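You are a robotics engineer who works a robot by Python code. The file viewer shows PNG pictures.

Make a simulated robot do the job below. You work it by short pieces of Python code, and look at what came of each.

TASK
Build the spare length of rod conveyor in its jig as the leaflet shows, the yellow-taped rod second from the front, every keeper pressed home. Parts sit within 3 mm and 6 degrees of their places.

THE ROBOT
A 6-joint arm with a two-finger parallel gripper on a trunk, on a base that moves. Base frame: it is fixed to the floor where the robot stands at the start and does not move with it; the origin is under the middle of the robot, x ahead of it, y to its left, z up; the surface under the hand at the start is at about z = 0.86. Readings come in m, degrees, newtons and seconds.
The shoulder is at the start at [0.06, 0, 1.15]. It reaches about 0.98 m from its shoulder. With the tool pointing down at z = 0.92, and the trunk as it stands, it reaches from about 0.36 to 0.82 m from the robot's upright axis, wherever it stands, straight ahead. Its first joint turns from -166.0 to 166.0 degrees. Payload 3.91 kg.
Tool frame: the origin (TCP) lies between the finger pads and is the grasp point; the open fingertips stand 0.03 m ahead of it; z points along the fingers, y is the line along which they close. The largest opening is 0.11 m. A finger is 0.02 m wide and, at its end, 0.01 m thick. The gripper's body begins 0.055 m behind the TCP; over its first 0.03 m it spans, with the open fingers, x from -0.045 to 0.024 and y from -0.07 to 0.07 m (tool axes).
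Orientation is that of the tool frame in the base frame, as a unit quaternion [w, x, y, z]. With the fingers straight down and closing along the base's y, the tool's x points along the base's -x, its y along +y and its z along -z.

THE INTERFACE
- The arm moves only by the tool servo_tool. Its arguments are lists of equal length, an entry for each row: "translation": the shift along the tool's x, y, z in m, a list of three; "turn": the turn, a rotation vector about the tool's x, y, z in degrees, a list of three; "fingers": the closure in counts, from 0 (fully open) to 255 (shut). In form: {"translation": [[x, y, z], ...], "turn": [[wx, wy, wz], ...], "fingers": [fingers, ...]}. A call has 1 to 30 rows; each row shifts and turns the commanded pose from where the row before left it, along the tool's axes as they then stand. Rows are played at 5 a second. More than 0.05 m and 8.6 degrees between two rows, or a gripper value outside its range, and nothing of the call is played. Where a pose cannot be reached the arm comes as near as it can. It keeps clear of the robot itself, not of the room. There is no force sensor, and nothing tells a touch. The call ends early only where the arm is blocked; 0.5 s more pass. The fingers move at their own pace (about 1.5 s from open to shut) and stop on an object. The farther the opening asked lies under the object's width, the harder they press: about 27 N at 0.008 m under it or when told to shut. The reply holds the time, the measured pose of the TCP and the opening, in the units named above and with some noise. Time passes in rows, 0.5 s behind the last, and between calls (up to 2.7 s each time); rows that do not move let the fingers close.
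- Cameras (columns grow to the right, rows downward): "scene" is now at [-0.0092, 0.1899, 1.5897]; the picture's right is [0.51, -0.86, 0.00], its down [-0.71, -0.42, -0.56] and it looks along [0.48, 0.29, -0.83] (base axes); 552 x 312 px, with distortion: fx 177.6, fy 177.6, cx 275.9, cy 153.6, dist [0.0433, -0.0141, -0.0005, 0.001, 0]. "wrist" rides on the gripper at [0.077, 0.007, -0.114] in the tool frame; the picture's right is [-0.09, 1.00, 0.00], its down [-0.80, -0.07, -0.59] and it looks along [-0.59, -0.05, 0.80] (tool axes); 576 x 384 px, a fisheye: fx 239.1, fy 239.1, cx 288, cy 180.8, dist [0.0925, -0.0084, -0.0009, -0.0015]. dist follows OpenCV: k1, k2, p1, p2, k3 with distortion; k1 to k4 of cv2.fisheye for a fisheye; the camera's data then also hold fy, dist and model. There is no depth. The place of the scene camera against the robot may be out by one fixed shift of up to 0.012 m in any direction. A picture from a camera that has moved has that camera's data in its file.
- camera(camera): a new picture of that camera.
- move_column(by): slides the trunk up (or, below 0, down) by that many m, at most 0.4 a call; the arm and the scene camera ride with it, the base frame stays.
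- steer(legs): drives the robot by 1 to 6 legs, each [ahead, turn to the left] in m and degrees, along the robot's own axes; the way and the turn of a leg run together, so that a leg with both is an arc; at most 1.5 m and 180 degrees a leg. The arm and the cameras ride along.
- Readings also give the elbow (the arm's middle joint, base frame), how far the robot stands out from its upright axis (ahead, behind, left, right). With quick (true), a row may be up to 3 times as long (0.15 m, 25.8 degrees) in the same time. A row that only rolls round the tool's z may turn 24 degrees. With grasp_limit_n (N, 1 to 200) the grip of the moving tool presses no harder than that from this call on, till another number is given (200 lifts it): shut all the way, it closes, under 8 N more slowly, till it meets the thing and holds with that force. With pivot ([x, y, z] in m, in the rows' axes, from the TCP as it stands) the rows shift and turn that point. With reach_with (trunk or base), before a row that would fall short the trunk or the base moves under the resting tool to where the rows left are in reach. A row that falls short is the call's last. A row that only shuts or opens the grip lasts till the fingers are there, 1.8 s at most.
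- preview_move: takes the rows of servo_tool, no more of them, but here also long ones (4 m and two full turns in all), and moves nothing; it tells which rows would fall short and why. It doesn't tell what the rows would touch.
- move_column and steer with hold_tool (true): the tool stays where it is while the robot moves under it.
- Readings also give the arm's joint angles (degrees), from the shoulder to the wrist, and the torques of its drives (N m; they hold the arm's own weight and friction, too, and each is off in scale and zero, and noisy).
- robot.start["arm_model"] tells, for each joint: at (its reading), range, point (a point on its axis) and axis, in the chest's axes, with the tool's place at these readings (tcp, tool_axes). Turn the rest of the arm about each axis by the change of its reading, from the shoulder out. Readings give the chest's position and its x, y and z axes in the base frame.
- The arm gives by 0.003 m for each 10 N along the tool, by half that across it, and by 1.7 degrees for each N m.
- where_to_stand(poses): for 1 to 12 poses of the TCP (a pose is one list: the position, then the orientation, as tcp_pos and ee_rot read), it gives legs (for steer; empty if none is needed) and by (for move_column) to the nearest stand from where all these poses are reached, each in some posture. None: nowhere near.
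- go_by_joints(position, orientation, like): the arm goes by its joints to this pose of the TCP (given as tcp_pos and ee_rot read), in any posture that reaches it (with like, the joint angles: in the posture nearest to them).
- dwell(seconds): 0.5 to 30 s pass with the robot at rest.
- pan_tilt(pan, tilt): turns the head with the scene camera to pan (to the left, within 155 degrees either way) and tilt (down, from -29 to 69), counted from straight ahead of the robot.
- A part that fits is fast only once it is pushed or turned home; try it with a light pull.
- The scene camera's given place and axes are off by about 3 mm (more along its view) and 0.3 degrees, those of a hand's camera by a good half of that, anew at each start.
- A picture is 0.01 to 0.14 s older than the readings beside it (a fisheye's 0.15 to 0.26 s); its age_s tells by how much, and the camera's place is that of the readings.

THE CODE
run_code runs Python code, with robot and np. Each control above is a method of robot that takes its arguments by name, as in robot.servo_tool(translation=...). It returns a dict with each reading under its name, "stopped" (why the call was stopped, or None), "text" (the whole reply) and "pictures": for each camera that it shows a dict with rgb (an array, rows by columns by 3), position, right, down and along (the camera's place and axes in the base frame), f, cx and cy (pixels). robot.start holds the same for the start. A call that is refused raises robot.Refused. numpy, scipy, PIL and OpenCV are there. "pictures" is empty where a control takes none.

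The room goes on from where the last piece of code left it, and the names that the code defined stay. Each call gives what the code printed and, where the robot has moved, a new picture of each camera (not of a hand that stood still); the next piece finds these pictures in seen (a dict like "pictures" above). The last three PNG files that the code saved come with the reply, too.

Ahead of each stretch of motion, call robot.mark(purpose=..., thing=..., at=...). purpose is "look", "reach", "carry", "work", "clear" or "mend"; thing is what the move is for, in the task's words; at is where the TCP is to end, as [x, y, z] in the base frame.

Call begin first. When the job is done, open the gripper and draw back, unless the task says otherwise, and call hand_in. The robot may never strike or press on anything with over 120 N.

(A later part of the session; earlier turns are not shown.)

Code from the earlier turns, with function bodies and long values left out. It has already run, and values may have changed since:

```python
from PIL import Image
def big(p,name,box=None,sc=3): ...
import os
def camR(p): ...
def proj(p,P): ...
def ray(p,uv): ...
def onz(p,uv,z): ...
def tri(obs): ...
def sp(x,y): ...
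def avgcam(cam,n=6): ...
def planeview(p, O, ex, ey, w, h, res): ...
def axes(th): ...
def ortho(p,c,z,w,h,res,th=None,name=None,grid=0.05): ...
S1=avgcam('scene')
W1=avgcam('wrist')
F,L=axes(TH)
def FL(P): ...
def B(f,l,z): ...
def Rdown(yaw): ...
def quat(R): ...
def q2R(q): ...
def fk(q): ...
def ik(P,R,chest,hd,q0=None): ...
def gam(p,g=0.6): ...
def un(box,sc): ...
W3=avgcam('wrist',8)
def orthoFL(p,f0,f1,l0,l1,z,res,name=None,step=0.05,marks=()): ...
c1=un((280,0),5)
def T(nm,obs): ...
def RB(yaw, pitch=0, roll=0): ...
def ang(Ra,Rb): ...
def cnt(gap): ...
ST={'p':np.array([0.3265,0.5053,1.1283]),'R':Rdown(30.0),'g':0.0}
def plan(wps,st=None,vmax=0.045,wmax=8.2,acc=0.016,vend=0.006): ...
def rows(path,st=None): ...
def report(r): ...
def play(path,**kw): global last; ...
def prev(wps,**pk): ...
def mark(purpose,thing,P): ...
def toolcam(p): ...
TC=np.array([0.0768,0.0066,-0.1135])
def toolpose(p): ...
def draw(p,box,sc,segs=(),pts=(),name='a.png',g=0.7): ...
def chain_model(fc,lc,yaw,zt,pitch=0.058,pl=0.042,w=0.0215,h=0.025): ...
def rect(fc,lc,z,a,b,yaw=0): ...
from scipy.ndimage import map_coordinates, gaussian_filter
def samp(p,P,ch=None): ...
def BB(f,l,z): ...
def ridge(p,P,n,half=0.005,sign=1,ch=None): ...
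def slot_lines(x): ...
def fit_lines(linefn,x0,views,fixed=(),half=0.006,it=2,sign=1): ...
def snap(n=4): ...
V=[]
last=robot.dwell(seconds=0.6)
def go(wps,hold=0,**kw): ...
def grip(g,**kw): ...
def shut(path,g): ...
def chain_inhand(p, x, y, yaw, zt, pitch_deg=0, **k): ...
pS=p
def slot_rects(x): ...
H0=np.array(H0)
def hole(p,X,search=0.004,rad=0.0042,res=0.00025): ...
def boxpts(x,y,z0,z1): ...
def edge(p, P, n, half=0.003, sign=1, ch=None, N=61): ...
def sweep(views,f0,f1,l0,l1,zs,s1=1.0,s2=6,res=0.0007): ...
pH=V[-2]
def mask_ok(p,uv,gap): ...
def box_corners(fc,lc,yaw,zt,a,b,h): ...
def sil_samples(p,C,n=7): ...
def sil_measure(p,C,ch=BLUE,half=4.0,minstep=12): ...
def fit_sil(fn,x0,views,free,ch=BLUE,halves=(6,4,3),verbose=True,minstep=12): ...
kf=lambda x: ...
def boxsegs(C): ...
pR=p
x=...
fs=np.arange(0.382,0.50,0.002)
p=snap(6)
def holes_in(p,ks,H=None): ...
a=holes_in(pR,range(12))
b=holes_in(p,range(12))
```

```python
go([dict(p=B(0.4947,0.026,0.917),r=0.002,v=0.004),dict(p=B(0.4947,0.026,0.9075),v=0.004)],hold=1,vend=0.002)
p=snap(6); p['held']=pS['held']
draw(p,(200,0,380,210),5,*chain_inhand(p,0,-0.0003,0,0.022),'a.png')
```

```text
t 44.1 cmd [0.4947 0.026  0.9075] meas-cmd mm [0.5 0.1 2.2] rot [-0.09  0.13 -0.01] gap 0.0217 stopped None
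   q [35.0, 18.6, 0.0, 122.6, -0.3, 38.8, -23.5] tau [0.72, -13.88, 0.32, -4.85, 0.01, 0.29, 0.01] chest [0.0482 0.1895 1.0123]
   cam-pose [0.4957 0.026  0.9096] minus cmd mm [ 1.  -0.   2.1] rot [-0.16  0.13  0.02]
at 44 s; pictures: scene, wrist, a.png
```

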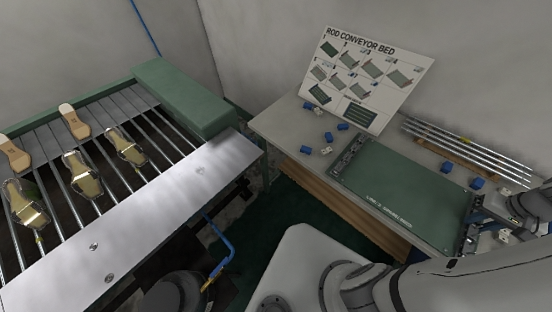

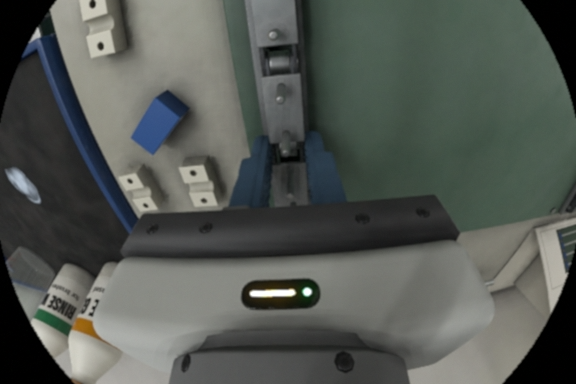

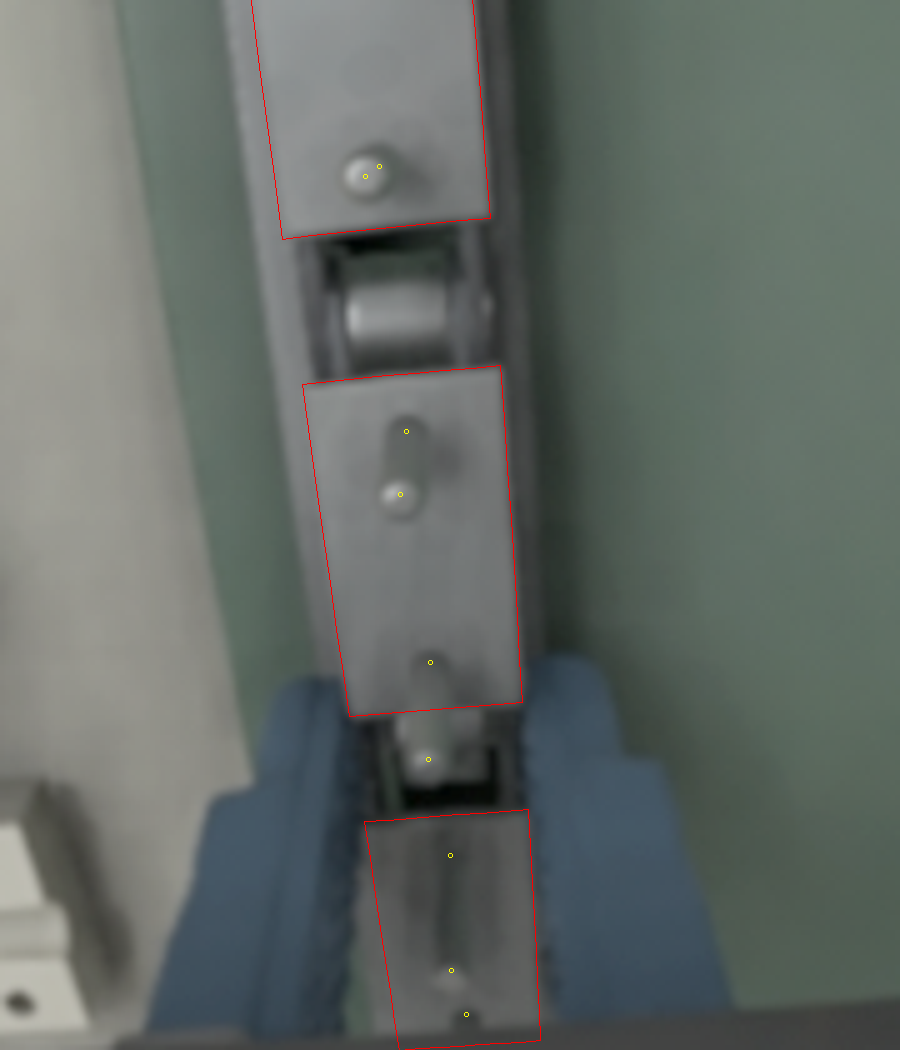

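```python
big(gam(pR,0.8),'a.png',(0,200,200,384),6)
big(gam(S1,0.8),'b.png',(350,100,470,180),10)
S=avgcam('scene',4); big(gam(S,0.8),'c.png',(390,100,552,280),7)
```

```text
at 44 s; pictures: a.png, b.png, c.png
```

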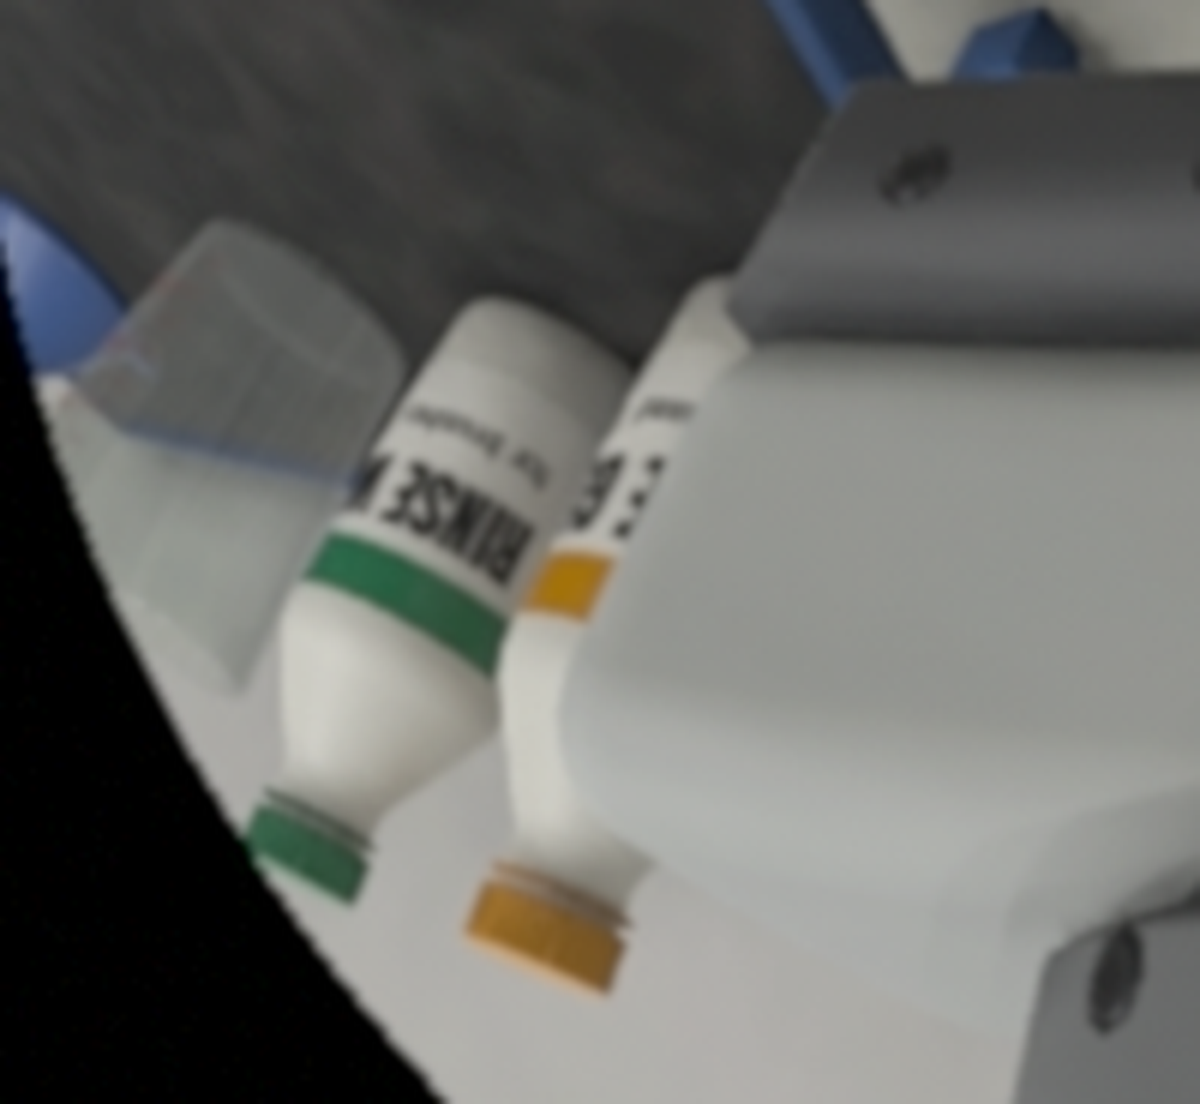

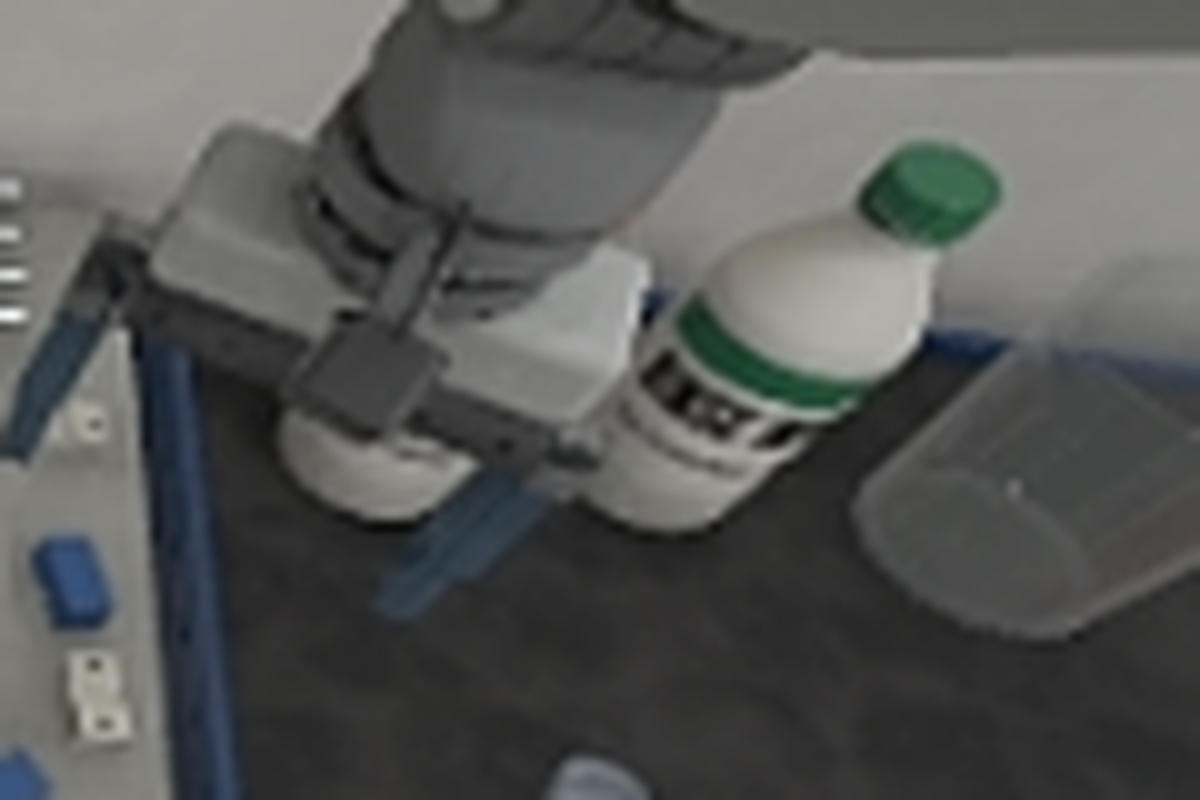

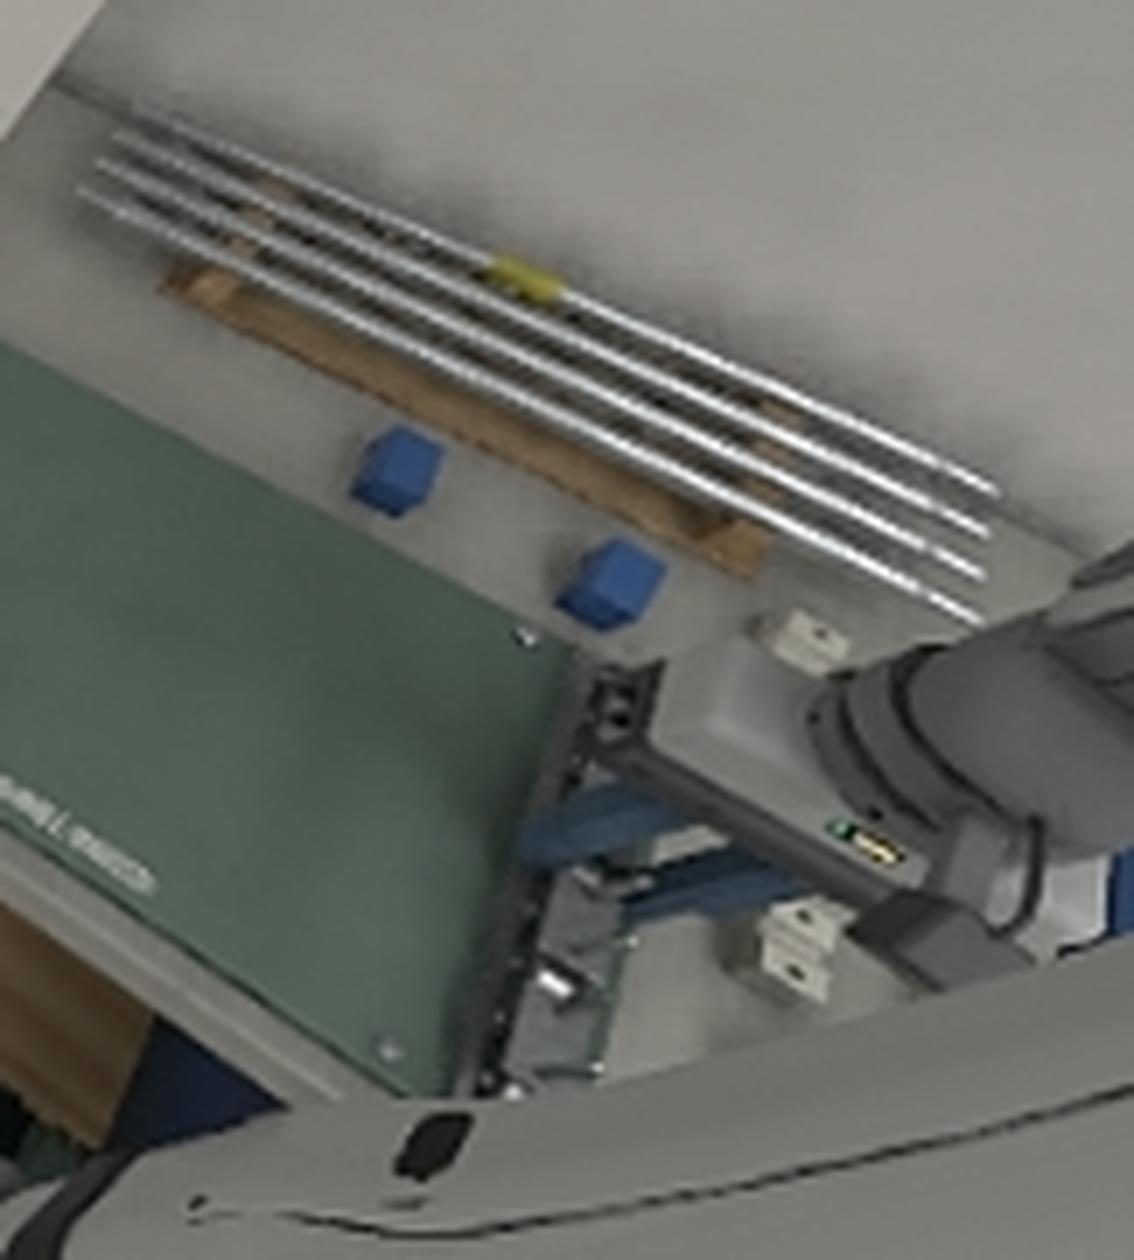

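```python
ua=un((0,200),6); ub=un((350,100),10); uc=un((390,100),7); ur=un((265,100),14)
G=T('green cap',[(pR,ua(305,855)),(S1,ub(930,195))])
print('orange cap at same z',FL(onz(pR,ua(545,935),G[2])), 'base',FL(onz(S1,ub(375,440),0.80)),FL(onz(S1,ub(375,440),0.84)))
r_=ray(pR,ua(545,935))[0]; print('orange ray at f=0.73',FL(pR['position']+r_*(0.73-pR['position']@F)/(r_@F)))
T('yellow',[(S,uc(527,280)),(S1,ur(683,197))])
T('rod1 R',[(S,uc(980,620)),(S1,ur(1225,441))]); T('rod1 L',[(S,uc(80,190)),(S1,ur(135,290)),(W1,c1(1148,745))])
T('rod4 R',[(S,uc(998,492)),(S1,ur(1218,265))]); T('rod4 L',[(W1,c1(1125,905)),(S1,ur(180,135))])
# chain plate fit
Z=np.array([0,0,1.])
def frame(x):
    t=np.radians(x[2]); ax=F*np.cos(t)+L*np.sin(t); return B(x[0],x[1],x[3]),ax,np.cross(Z,ax)
def plate_edges(x,ks):
    C,ax,ay=frame(x); o=[]
    for k in ks:
        c=C+ax*(k-1.5)*0.058
        for sg in(-1,1):
            o.append((c+ax*sg*0.021+np.linspace(-0.007,0.007,9)[:,None]*ay,ax*sg,(k,'e',sg)))
            o.append((c+ay*sg*0.011+np.linspace(-0.018,0.018,15)[:,None]*ax,ay*sg,(k,'s',sg)))
    return o
def chain_meas(p,x,ks=range(4),half=0.002,verbose=True):
    out=[]
    for P,n,tag in plate_edges(x,ks):
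        m=mask_ok(p,proj(p,P+n*half),p['gap'])&mask_ok(p,proj(p,P-n*half),p['gap'])
        if m.sum()<5: continue
        t=np.linspace(-half,half,41); pr=samp(p,P[m][:,None,:]+t[None,:,None]*n).mean(0); g=np.gradient(pr)
        sgn=-1 if (tag[1]=='e' or -g.min()>g.max()*0.8) else 1
        g=g*sgn; j=np.argmax(g); w=np.clip(g-0.5*g[j],0,None); j0=j1=j
        while j0>0 and w[j0]>0:j0-=1
        while j1<40 and w[j1]>0:j1+=1
        d=w[j0:j1+1]@t[j0:j1+1]/max(w[j0:j1+1].sum(),1e-9); stp=g[j0:j1+1].sum()
        out.append((tag,P[m].mean(0)+d*n,n,stp,d))
        if verbose: print('   ',tag,'d %.2f step %.0f'%(d*1000,stp*sgn))
    return out
xR=[p['P']@F,p['P']@L-0.0003,-0.5,p['P'][2]-0.022]; print(xR)
p['held']=None
o=chain_meas(p,xR)
```

```text
green cap [ 0.7296 -0.3904  1.0417] [[-0.6, -0.8], [-0.2, -0.4]]
orange cap at same z [[ 0.70720415 -0.25585118  1.04168287]] base [[ 0.76800767 -0.29907377  0.8       ]] [[ 0.7318619  -0.27469754  0.84      ]]
orange ray at f=0.73 [ 0.73       -0.27897449  1.03884572]
yellow [0.8123 0.1242 0.9038] [[0.2, -0.3], [0.0, 0.2]]
rod1 R [ 0.7271 -0.0787  0.9   ] [[0.1, -0.2], [0.0, 0.2]]
rod1 L [0.7475 0.3273 0.8819] [[-0.7, 0.2], [0.6, -0.3], [0.6, -0.4]]
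rod4 R [ 0.8155 -0.0784  0.9021] [[0.2, -0.3], [0.0, 0.2]]
rod4 L [0.8441 0.3304 0.8768] [[-0.2, -1.0], [0.1, -0.4]]
[np.float64(0.49574063964853604), np.float64(0.025676972047614773), -0.5, np.float64(0.8875539070210077)]
    (0, 's', -1) d -0.37 step -13
    (0, 'e', 1) d -0.10 step -73
    (0, 's', 1) d -0.02 step -56
    (1, 'e', -1) d -0.06 step -66
    (1, 's', -1) d -0.00 step -13
    (1, 'e', 1) d -0.60 step -2
    (1, 's', 1) d -0.10 step -42
    (2, 'e', -1) d 0.62 step -35
at 44 s; pictures: none, as the robot has not moved
```

```python
CH={'L':[0.4977,0.4152,-0.5,0.888],'R':[0.4950,0.0255,-0.5,0.888]}
H=H0.copy()
for k,X in holes_in(pR,range(12)).items(): H[k]=X
for k,X in holes_in(pH,(12,13)).items(): H[k]=X
def saddle(i,ref=0,H_=None):
    a,b=FL((H if H_ is None else H_)[[2*i,2*i+1]]); c=(a+b)/2; y=np.degrees(np.arctan2(*(b-a)[[1,0]])); y=(y-ref+90)%180-90+ref
    return c[0],c[1],y
for i in range(8): print(i,np.round(saddle(i),4))
def yawof(Rm): v=FL(-Rm[:,0]); return np.degrees(np.arctan2(v[1],v[0]))
GO=cnt(0.036)
mark('clear','second side chain',B(0.4947,0.026,0.96))
play([dict(p=B(0.4947,0.026,0.9095),R=ST['R'],g=255),dict(p=B(0.4947,0.026,0.9095),R=ST['R'],g=GO)])
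f,l,y=saddle(0)
mark('reach','saddle',B(f,l,0.893))
go([dict(p=B(0.4947,0.026,0.968),r=0.018),dict(p=B(f,l,0.968),R=RB(y),r=0.03),dict(p=B(f,l,0.922))],hold=1)
p=snap()
def see_saddle(p,i):
    o=[hole(p,H[k],search=0.005) for k in(2*i,2*i+1)]
    assert all(c>0.3 for _,c in o),o
    Hn=H.copy(); Hn[2*i]=o[0][0]; Hn[2*i+1]=o[1][0]; d=np.linalg.norm(o[0][0]-o[1][0])
    f,l,y=saddle(i,yawof(p['Rt']),Hn); e=(B(f,l,0)-p['P'])
    print('   saddle',i,'at %.4f %.4f yaw %.2f spacing %.2f; from tool f %.2f l %.2f mm yaw %.2f'%(f,l,y,d*1000,e@F*1000,e@L*1000,y-yawof(p['Rt'])))
    assert abs(d-0.029)<0.001
    return e@F,e@L,y-yawof(p['Rt'])
print(see_saddle(p,0))
```

```text
0 [ 0.5282 -0.0527  0.5467]
1 [ 0.6199 -0.0348  1.9071]
2 [  0.6842  -0.0392 -10.4488]
3 [ 0.689  -0.1083 88.2832]
4 [ 0.3913 -0.0913 -5.2156]
5 [ 0.5302 -0.1159  5.494 ]
6 [  0.4532   0.4926 -21.502 ]
7 [ 0.621   0.6445 66.7211]
t 44.8 cmd [0.4947 0.026  0.9095] meas-cmd mm [0.4 0.2 0. ] rot [-0.21  0.15 -0.01] gap 0.0357 stopped None
   q [34.9, 18.6, 0.0, 122.6, -0.4, 38.8, -23.5] tau [0.94, -14.14, 0.49, -5.64, -0.02, 0.24, 0.03] chest [0.0483 0.1894 1.0122]
t 46.4 cmd [ 0.5282 -0.0527  0.922 ] meas-cmd mm [-0.7  0.2 -0.6] rot [-0.11  0.02  0.09] gap 0.0357 stopped None
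   q [41.9, 24.6, 0.0, 110.1, -0.1, 45.3, -31.8] tau [0.69, -17.41, -0.03, -6.1, -0.18, 0.2, 0.12] chest [0.0482 0.1896 1.0122]
   cam-pose [ 0.5272 -0.0526  0.9235] minus cmd mm [-1.   0.1  1.5] rot [-0.13  0.01 -0.03]
   saddle 0 at 0.5258 -0.0512 yaw 0.34 spacing 28.32; from tool f -1.41 l 1.42 mm yaw -0.17
(np.float64(-0.0014062142082769372), np.float64(0.0014231383767273334), np.float64(-0.17264015067095784))
at 46 s; pictures: scene, wrist
```

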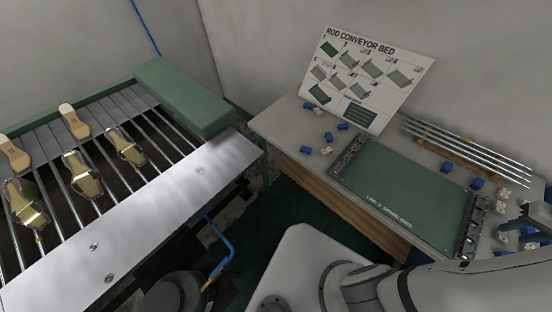

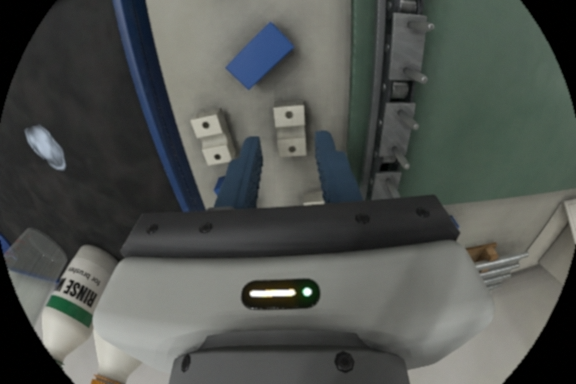

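```python
pp=V[-2]; pp['held']=pS['held']
for k,X in holes_in(pp,range(12)).items(): print(k,(FL(X-H[k])*1000).round(1)); H[k]=X
def station(side,k):
    C,ax,ay=frame(CH[side]); return C+ax*(k-1.5)*0.058
def here(g=None): return dict(p=ST['p'].copy(),R=ST['R'].copy(),g=ST['g'] if g is None else g)
def pick_down(P,Rm,limit):
    top=P.copy(); top[2]=ST['p'][2]-0.008
    path=plan([dict(p=top,R=Rm,r=0.004),dict(p=P)],vend=0.003)
    play(shut(path+[path[-1]],255),grasp_limit_n=limit)
pick_down(B(0.5285,-0.0513,0.8925),RB(0.4),12)
assert 0.018<last['finger_gap']<0.025
pG=snap(2)
T_=FL(station('L',3))
mark('carry','saddle',B(T_[0],T_[1],0.9215))
def carry_to(f,l,z,yaw,zc=0.975,via=(),hold=1,slow=0.014):
    p0=FL(ST['p'])
    wps=[dict(p=B(p0[0],p0[1],zc),r=0.03)]+list(via)+[dict(p=B(f,l,max(zc,z+slow+0.004)),R=RB(yaw),r=0.02),dict(p=B(f,l,z+slow)),dict(p=B(f,l,z),v=0.005)]
    path=[here()]+plan(wps,acc=0.013,vend=0.002); path+=[path[-1]]*hold
    play(path)
carry_to(T_[0]-0.001,T_[1]-0.0005,0.951,-0.5,zc=0.978)
p=snap(6)
draw(p,(220,0,360,200),6,*chain_model(*CH['L'],w=0.022),'a.png')
```

```text
0 [-0.2  1.4  0. ]
1 [-0.5  1.2  0. ]
9 [0.8 2.3 0. ]
10 [-0.5  2.4  0. ]
11 [-0.7  2.   0. ]
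t 48.5 cmd [ 0.5285 -0.0513  0.8925] meas-cmd mm [-0.6 -0.1 -0.3] rot [-0.24 -0.08  0.24] gap 0.0217 stopped None
   q [41.7, 27.3, 0.0, 111.4, -0.1, 41.3, -31.5] tau [0.78, -16.82, 0.01, -6.08, -0.08, 0.27, 0.06] chest [0.0482 0.1895 1.0122]
   cam-pose [ 0.5279 -0.0508  0.8933] minus cmd mm [-0.6  0.5  0.8] rot [-0.18 -0.02  0.14]
t 52.8 cmd [0.5837 0.4139 0.951 ] meas-cmd mm [-1.1  1.4  0.1] rot [0.15 0.21 0.1 ] gap 0.0216 stopped None
   q [-13.4, 25.6, 0.0, 102.8, 0.4, 51.5, 24.3] tau [0.58, -18.06, -0.08, -6.63, -0.07, 0.23, 0.06] chest [0.0482 0.1896 1.0122]
   cam-pose [0.5834 0.4145 0.9504] minus cmd mm [-0.3  0.6 -0.6] rot [0.3  0.1  0.01]
at 53 s; pictures: scene, wrist, a.png
```

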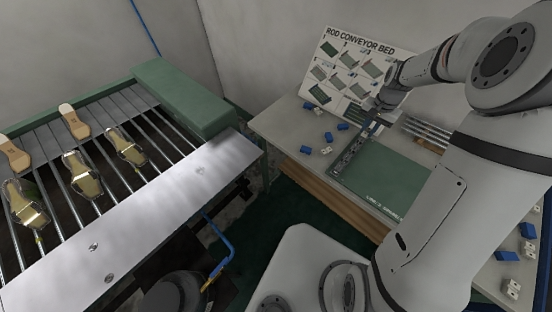

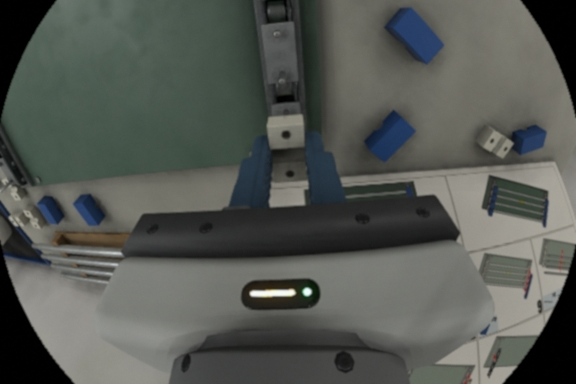

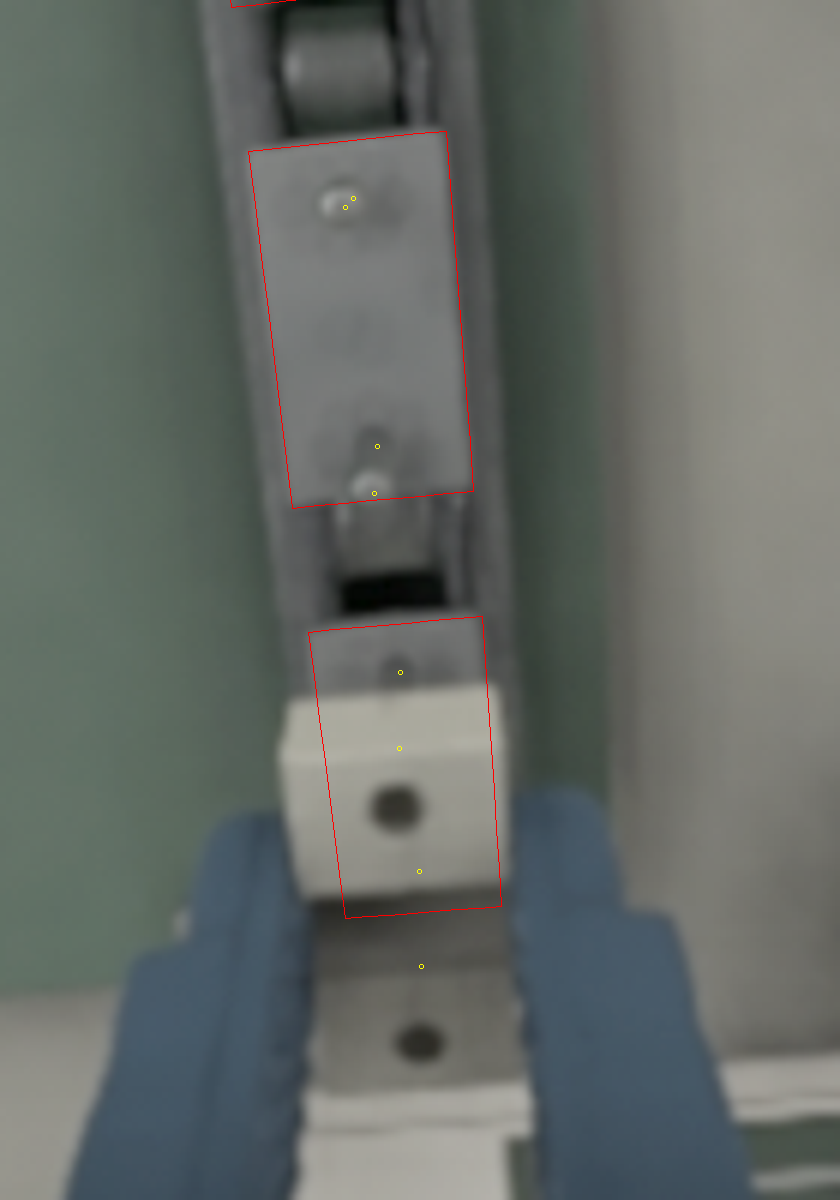

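```python
def held_saddle(p,zt=0.0193):
    Xs=[p['P']+p['Rt']@np.array([sx*0.0145,0,zt]) for sx in(1,-1)]
    o=[hole(p,X,search=0.003,rad=0.004) for X in Xs]; assert all(c>0.3 for _,c in o),o
    c=toolcam(p); uv=[proj(p,X) for X,_ in o]
    Q=onz(c,uv,zt); sc=0.029/np.linalg.norm(Q[0]-Q[1]); Qs=TC+(Q-TC)*sc
    print('   held: fixed-depth centre',(Q.mean(0)*1000).round(2),'spacing %.2f'%(29/sc),' scaled centre',(Qs.mean(0)*1000).round(2),'yaw %.2f'%np.degrees(np.arctan2(*(Q[0]-Q[1])[[1,0]])))
    return Q,Qs
Q,Qs=held_saddle(p); _=held_saddle(pG)
p['held']=boxpts(0.022,0.0115,0.019,0.035)
o=chain_meas(p,CH['L'])
```

```text
held: fixed-depth centre [-0.24 -0.36 19.3 ] spacing 29.08  scaled centre [-0.02 -0.34 18.93] yaw -0.00
   held: fixed-depth centre [-0.34 -0.57 19.3 ] spacing 29.27  scaled centre [ 0.37 -0.51 18.08] yaw 0.15
    (2, 'e', -1) d 0.50 step -63
    (2, 's', -1) d 0.41 step -20
    (2, 'e', 1) d -0.67 step -22
    (2, 's', 1) d -0.40 step -34
    (3, 'e', -1) d 1.18 step -63
at 53 s; pictures: none, as the robot has not moved
```

```python
def chain_shift(o,x,cam):
    # shift of the chain (along, across) from measured edges; near edges carry a side-face bias
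    C,ax,ay=frame(x); a=[];b={}
    for tag,P,n,stp,d in o:
        if stp<12: continue
        if tag[1]=='e':
            s_=(P-cam)@ax/(cam[2]-P[2])
            bias=0.0017*max(0,-tag[2]*s_)
            a.append((d-bias)*tag[2])
        else: b.setdefault(tag[0],{})[tag[2]]=d*tag[2]
    bb=[(v[1]+v[-1])/2 for v in b.values() if len(v)==2]
    print('   along',np.round(np.array(a)*1000,2),'across',np.round(np.array(bb)*1000,2))
    return np.median(a)*ax+np.mean(bb)*ay
def saddle_delta(p,side,k,zt=0.0193,ks=None):
    Q,Qs=held_saddle(p,zt); c=(Q.mean(0)+Qs.mean(0))/2; c[2]=0.0335
    p['held']=boxpts(0.022,0.0115,0.019,0.035)
    o=chain_meas(p,CH[side],ks=ks or range(4),verbose=False); sh=chain_shift(o,CH[side],p['position'])
    d=station(side,k)+sh-(p['P']+p['Rt']@c); d[2]=0
    print('   chain shift',(FL(sh)*1000).round(2),'delta',(FL(d)*1000).round(2))
    return d
d=saddle_delta(p,'L',3)
def lower(d,z,v=0.003,hold=1,Rm=None):
    P=ST['p']+d; P1=P.copy(); P1[2]-=0.001; P2=P.copy(); P2[2]=z; Rm=ST['R'] if Rm is None else Rm
    st=dict(p=P1,R=Rm,g=ST['g'])
    path=[st]+plan([dict(p=P2,v=v)],st=st,vend=0.002); path+=[path[-1]]*hold
    return play(path)
lower(d,0.939)
p=snap(4); held_saddle(p)
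draw(p,(220,0,360,200),6,name='a.png')
```

```text
held: fixed-depth centre [-0.24 -0.36 19.3 ] spacing 29.08  scaled centre [-0.02 -0.34 18.93] yaw -0.00
   along [-0.5  -0.67 -0.64] across [-0.41]
   chain shift [-0.64 -0.4  -0.  ] delta [ 0.57 -0.27  0.  ]
t 54.2 cmd [0.5843 0.4137 0.939 ] meas-cmd mm [-1.5  0.8 -0.6] rot [0.17 0.32 0.1 ] gap 0.0216 stopped None
   q [-13.3, 26.8, 0.0, 103.3, 0.4, 50.0, 24.2] tau [0.69, -17.89, 0.12, -6.3, -0.09, 0.15, 0.06] chest [0.0483 0.1895 1.0122]
   cam-pose [0.5842 0.4141 0.9389] minus cmd mm [-0.1  0.4 -0.1] rot [ 0.19  0.09 -0.01]
   held: fixed-depth centre [-0.24 -0.42 19.3 ] spacing 29.06  scaled centre [-0.08 -0.4  19.03] yaw -0.04
at 54 s; pictures: scene, wrist, a.png
```

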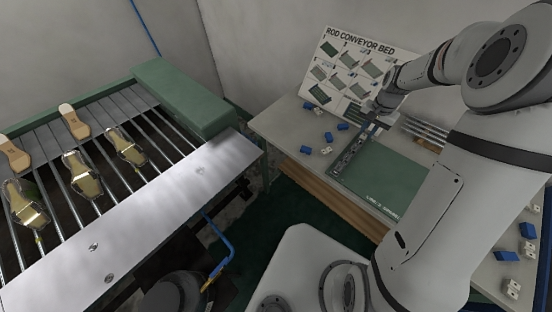

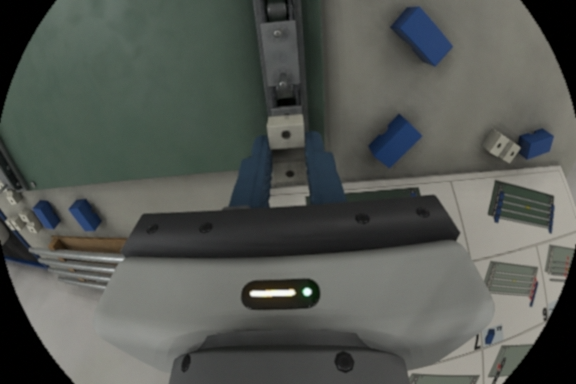

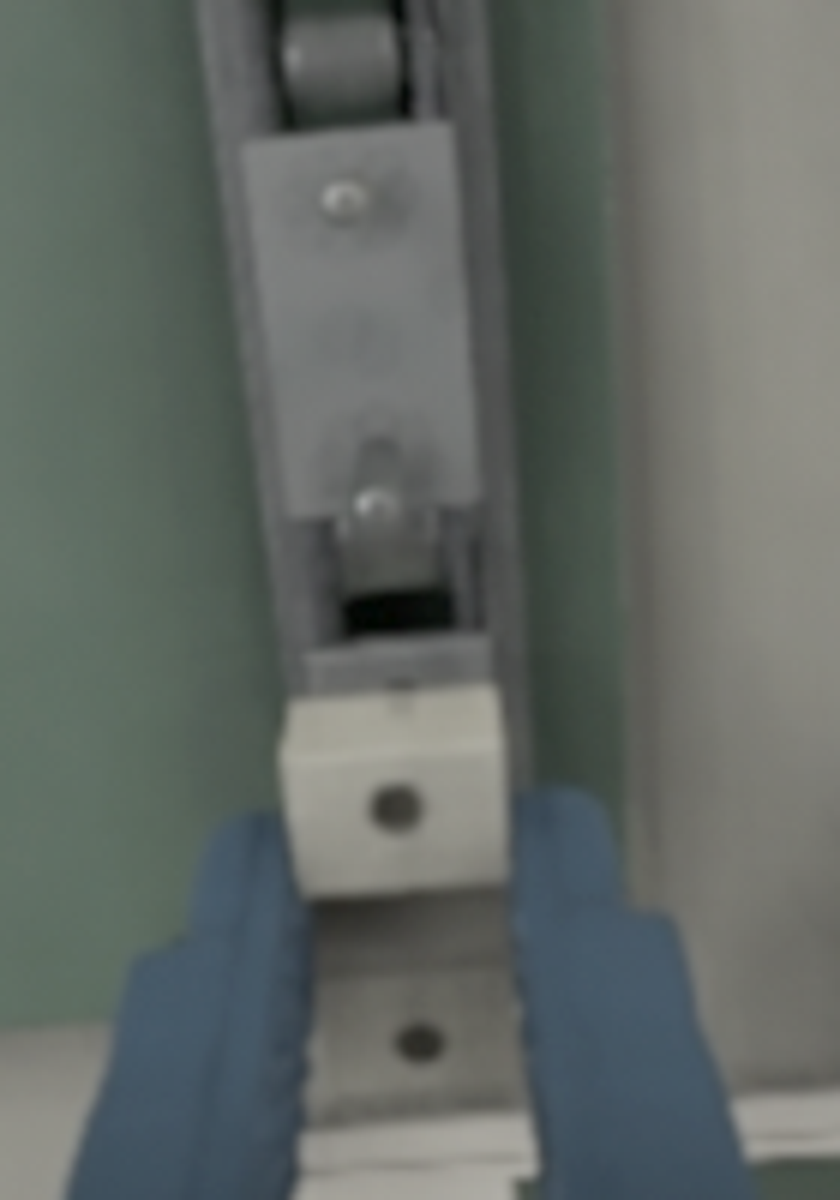

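```python
go([dict(p=np.r_[ST['p'][:2],0.9205],v=0.007)],hold=1,vend=0.002)
p=snap(4); 
draw(p,(220,0,360,200),6,name='a.png')
p['held']=boxpts(0.022,0.0115,0.019,0.035)
o=chain_meas(p,CH['L'])
```

```text
t 55.1 cmd [0.5843 0.4137 0.9205] meas-cmd mm [-1.1  0.4  2. ] rot [0.15 0.21 0.1 ] gap 0.0218 stopped None
   q [-13.3, 28.1, 0.0, 104.0, 0.3, 48.0, 24.3] tau [0.69, -14.56, 0.37, -4.86, -0.15, 0.21, 0.11] chest [0.0477 0.1893 1.0124]
   cam-pose [0.5847 0.4141 0.9234] minus cmd mm [0.4 0.5 2.9] rot [0.22 0.05 0.02]
    (2, 'e', -1) d -0.12 step -64
    (2, 's', -1) d -0.07 step -20
    (2, 'e', 1) d -0.46 step -23
    (2, 's', 1) d -0.19 step -34
at 55 s; pictures: scene, wrist, a.png
```

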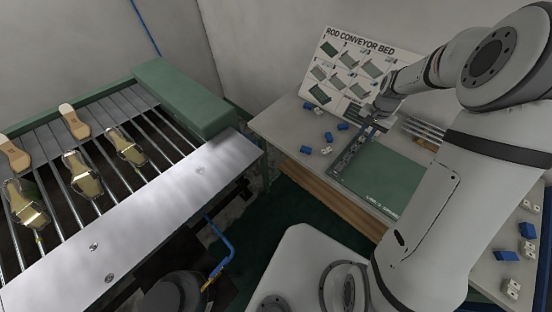

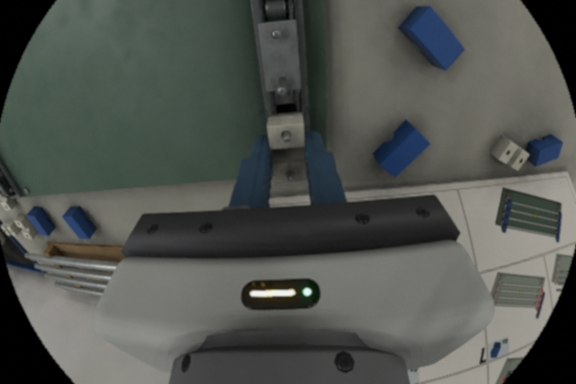

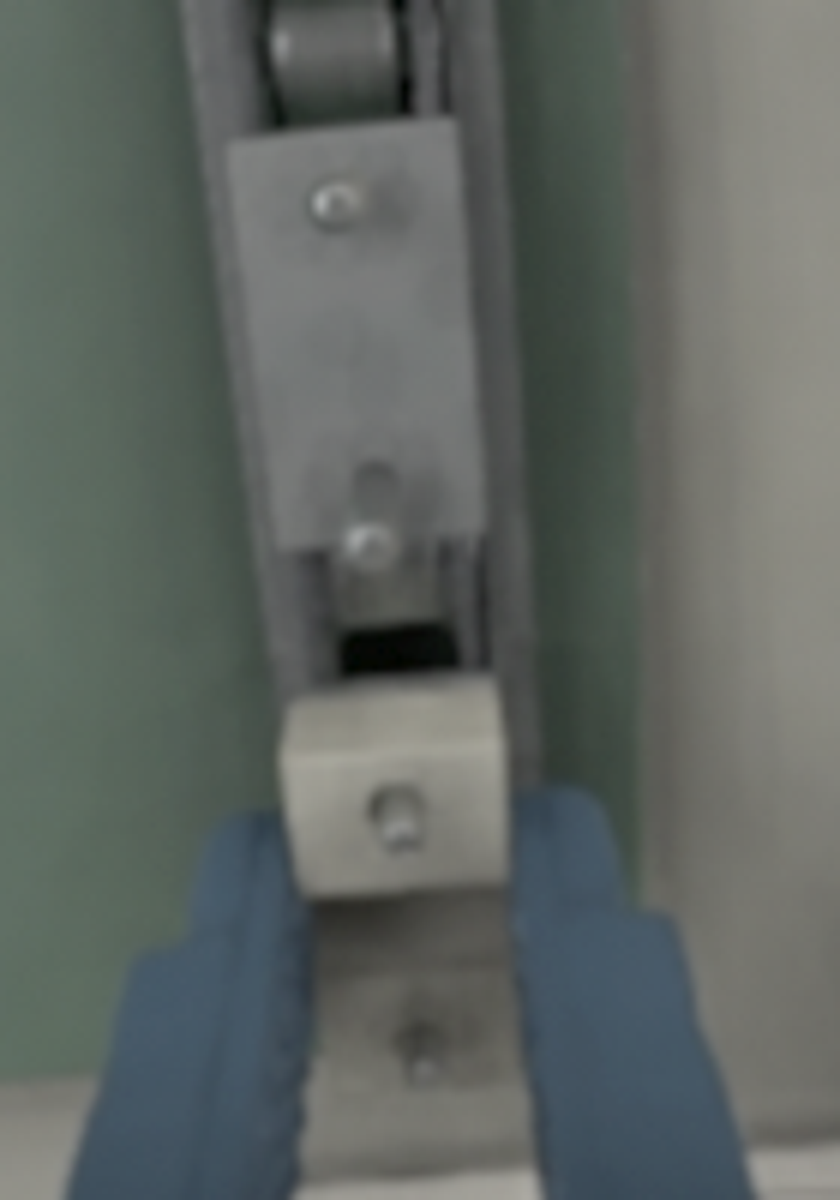

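```python
print([(i,FL(q['P']).round(3).tolist(),round(yawof(q['Rt']))) for i,q in enumerate(V)])
from scipy.optimize import minimize
def leafpts(x,ls,ss):
    ll,s_=np.meshgrid(ls,ss); t=np.radians(x[1])
    return BB(x[0]+s_*np.sin(t)+(ll-0.62)*np.radians(x[2]),ll,0.86+s_*np.cos(t))
qa,qb=V[12],V[-1]
def cost(x):
    P=leafpts(x,np.arange(0.60,0.78,0.001),np.arange(0.008,0.10,0.001)); o=[]
    for q in(qa,qb):
        a=samp(q,P); o.append((gaussian_filter(a,1.5)-gaussian_filter(a,10)).ravel())
    return -np.corrcoef(*o)[0,1]
best=min(((cost([f0,t,-0.5]),f0,t) for f0 in np.arange(0.64,0.665,0.003) for t in(24,27,30,33)))
r=minimize(cost,[best[1],best[2],-0.5],method='Nelder-Mead',options=dict(initial_simplex=np.array([best[1],best[2],-0.5])+np.r_[[[0,0,0]],np.diag([0.002,2,0.5])])); print(r.x,r.fun); LEAF=r.x
orthoFL(V[12],0.56,0.70,0.58,0.76,0.862,0.0002,'a.png',step=0.01)
c=toolcam(p)
for nm,uv in [('bar low L',(138,213)),('bar low R',(438,196)),('bar up L',(122,250)),('bar up R',(459,238)),('housing L',(95,318)),('housing R',(494,308))]:
    r_=ray(c,uv)[0]; print(nm,[(np.round((TC+r_*(x-TC[0])/r_[0])*1000)).tolist() for x in (0.024,0.015)])
```

```text
[(0, [0.476, 0.369, 1.128], 11), (1, [0.57, 0.585, 1.169], 0), (2, [0.456, 0.611, 1.049], 90), (3, [0.451, 0.674, 0.938], 90), (4, [0.451, 0.674, 0.938], 90), (5, [0.473, 0.72, 0.935], 89), (6, [0.474, 0.721, 0.934], 89), (7, [0.48, 0.735, 0.9], 89), (8, [0.47, 0.69, 0.964], 89), (9, [0.468, 0.462, 0.967], 0), (10, [0.5, 0.416, 0.921], -1), (11, [0.497, 0.416, 0.91], 0), (12, [0.546, 0.691, 0.936], 75), (13, [0.547, 0.691, 0.9], 76), (14, [0.467, 0.058, 0.967], -1), (15, [0.494, 0.025, 0.921], -1), (16, [0.496, 0.026, 0.91], 0), (17, [0.527, -0.053, 0.923], 1), (18, [0.528, -0.051, 0.893], 1), (19, [0.583, 0.414, 0.95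], 0), (20, [0.584, 0.414, 0.939], -1), (21, [0.585, 0.414, 0.923], 0)]
[  0.65577527  38.5859273  -19.12111015] -0.5995443045867305
bar low L [[24.0, -55.0, -55.0], [15.0, -65.0, -46.0]]
bar low R [[24.0, 54.0, -57.0], [15.0, 62.0, -47.0]]
bar up L [[24.0, -52.0, -73.0], [15.0, -62.0, -66.0]]
bar up R [[24.0, 52.0, -76.0], [15.0, 59.0, -69.0]]
housing L [[24.0, -50.0, -97.0], [15.0, -59.0, -94.0]]
housing R [[24.0, 51.0, -98.0], [15.0, 58.0, -95.0]]
at 55 s; pictures: a.png
```

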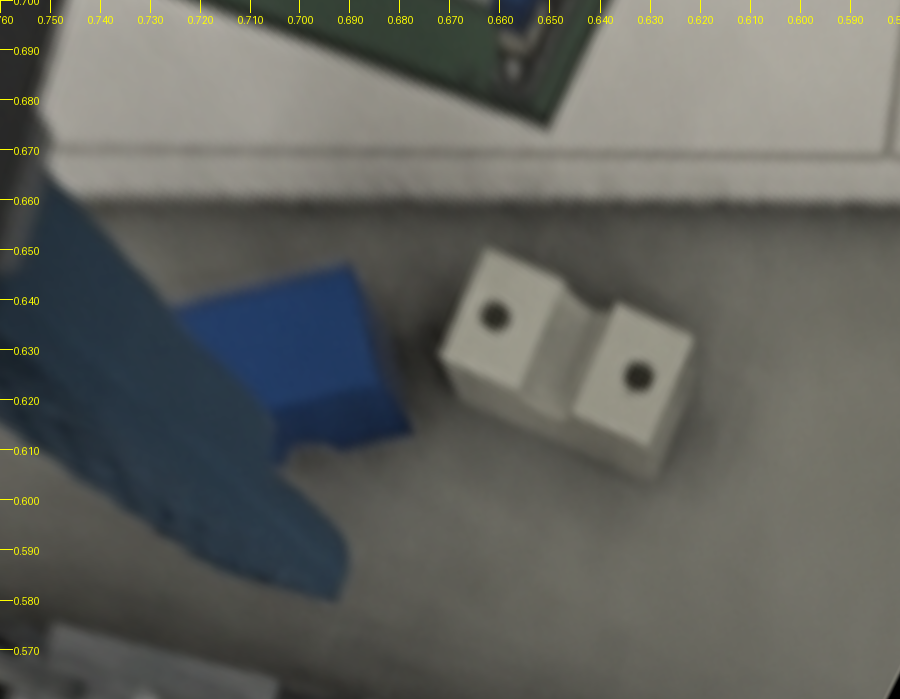

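```python
CH['L']=[0.4973,0.4150,-0.5,0.888]
def release(thing,zrel,g=None,zup=0.96):
    P=ST['p'].copy(); P[2]=zrel; U=P.copy(); U[2]=zup
    mark('clear',thing,U)
    play([dict(p=P,R=ST['R'],g=ST['g']),dict(p=P,R=ST['R'],g=GO if g is None else g)])
def travel(f,l,z,yaw,zc=0.968,g=None,via=(),hold=1,slow=0.008):
    p0=FL(ST['p']); g=ST['g'] if g is None else g
    wps=[dict(p=B(p0[0],p0[1],zc),r=0.018)]+list(via)+[dict(p=B(f,l,zc),R=RB(yaw),g=g,r=0.03),dict(p=B(f,l,z+slow)),dict(p=B(f,l,z),v=0.006)]
    go(wps,hold=hold,vend=0.003,acc=0.014)
def see_saddle(p,i):
    o=[hole(p,H[k],search=0.005) for k in(2*i,2*i+1)]
    assert all(c>0.3 for _,c in o),o
    X=np.array([x for x,_ in o]); d=np.linalg.norm(X[0]-X[1]); assert abs(d-0.029)<0.001,d
    X=p['position']+(X-p['position'])*(0.5+0.5*0.029/d)
    Hn=H.copy(); Hn[2*i:2*i+2]=X
    f,l,y=saddle(i,yawof(p['Rt']),Hn); e=(B(f,l,0)-p['P']); e[2]=0
    print('   saddle',i,'at %.4f %.4f yaw %.2f spacing %.2f; from tool f %.2f l %.2f mm yaw %.2f'%(f,l,y,d*1000,e@F*1000,e@L*1000,y-yawof(p['Rt'])))
    return e,y-yawof(p['Rt'])
def fetch_saddle(i,ref=0,gap=0.036,via=()):
    f,l,y=saddle(i,ref); mark('reach','saddle',B(f,l,0.893))
    travel(f,l,0.920,y,g=cnt(gap),via=via)
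    p=snap(3); e,dy=see_saddle(p,i)
    P=ST['p']+e; P[2]=0.8925
    pick_down(P,RB(y+dy),12)
    assert 0.019<last['finger_gap']<0.024
def bring_saddle(side,k,via=(),off=(-0.0002,0.0)):
    T_=FL(station(side,k)); mark('carry','saddle',B(T_[0],T_[1],0.923))
    carry_to(T_[0]+off[0],T_[1]+off[1],0.9515,CH[side][2],zc=0.978,via=via)
    p=snap(6); draw(p,(220,0,360,200),5,*chain_model(*CH[side],w=0.022),'a.png')
    return saddle_delta(p,side,k)
release('saddle',0.9228)
fetch_saddle(7,67,0.032)
d=bring_saddle('L',2)
```

```text
t 56.0 cmd [0.5843 0.4137 0.9228] meas-cmd mm [-1.4  0.9  1.5] rot [0.04 0.23 0.1 ] gap 0.0355 stopped None
   q [-13.4, 28.0, 0.0, 104.1, 0.3, 48.0, 24.4] tau [0.86, -18.42, 0.11, -6.58, 0.01, 0.29, 0.05] chest [0.0483 0.1895 1.0122]
t 60.1 cmd [0.621  0.6445 0.92  ] meas-cmd mm [-0.9  1.1 -0.1] rot [-0.15  0.06  0.31] gap 0.0394 stopped None
   q [-30.3, 48.9, 0.0, 66.2, -0.1, 65.0, -26.0] tau [0.64, -25.44, 0.32, -7.56, -0.1, 0.19, 0.06] chest [0.0485 0.1897 1.0122]
   cam-pose [0.6205 0.645  0.9205] minus cmd mm [-0.5  0.5  0.5] rot [-0.03 -0.04  0.26]
   saddle 7 at 0.6223 0.6448 yaw 66.93 spacing 29.00; from tool f 1.80 l -0.27 mm yaw -0.06
t 62.5 cmd [0.6228 0.6442 0.8925] meas-cmd mm [-2.2  0.2  0. ] rot [-0.2   0.16 -0.04] gap 0.0219 stopped None
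   q [-30.2, 50.7, 0.0, 67.0, -0.1, 62.4, -25.7] tau [0.88, -24.88, 0.54, -7.62, -0.12, 0.31, 0.1] chest [0.0483 0.1895 1.0122]
t 66.5 cmd [0.5261 0.4147 0.9515] meas-cmd mm [-0.6  0.5  0.8] rot [-0.3   0.29  0.1 ] gap 0.0219 stopped None
   q [-16.5, 19.7, 0.0, 112.4, -0.3, 48.2, 27.6] tau [0.67, -15.48, 0.29, -6.13, -0.06, 0.24, 0.01] chest [0.0483 0.1895 1.0122]
   cam-pose [0.5265 0.4152 0.9521] minus cmd mm [0.4 0.4 0.6] rot [-0.37  0.14  0.13]
   held: fixed-depth centre [-0.78 -0.35 19.3 ] spacing 28.97  scaled centre [-0.86 -0.36 19.43] yaw -0.39
   along [0.07 0.28 0.24] across [0.08]
   chain shift [0.25 0.08 0.  ] delta [-0.73  0.22  0.  ]
at 67 s; pictures: scene, wrist, a.png
```

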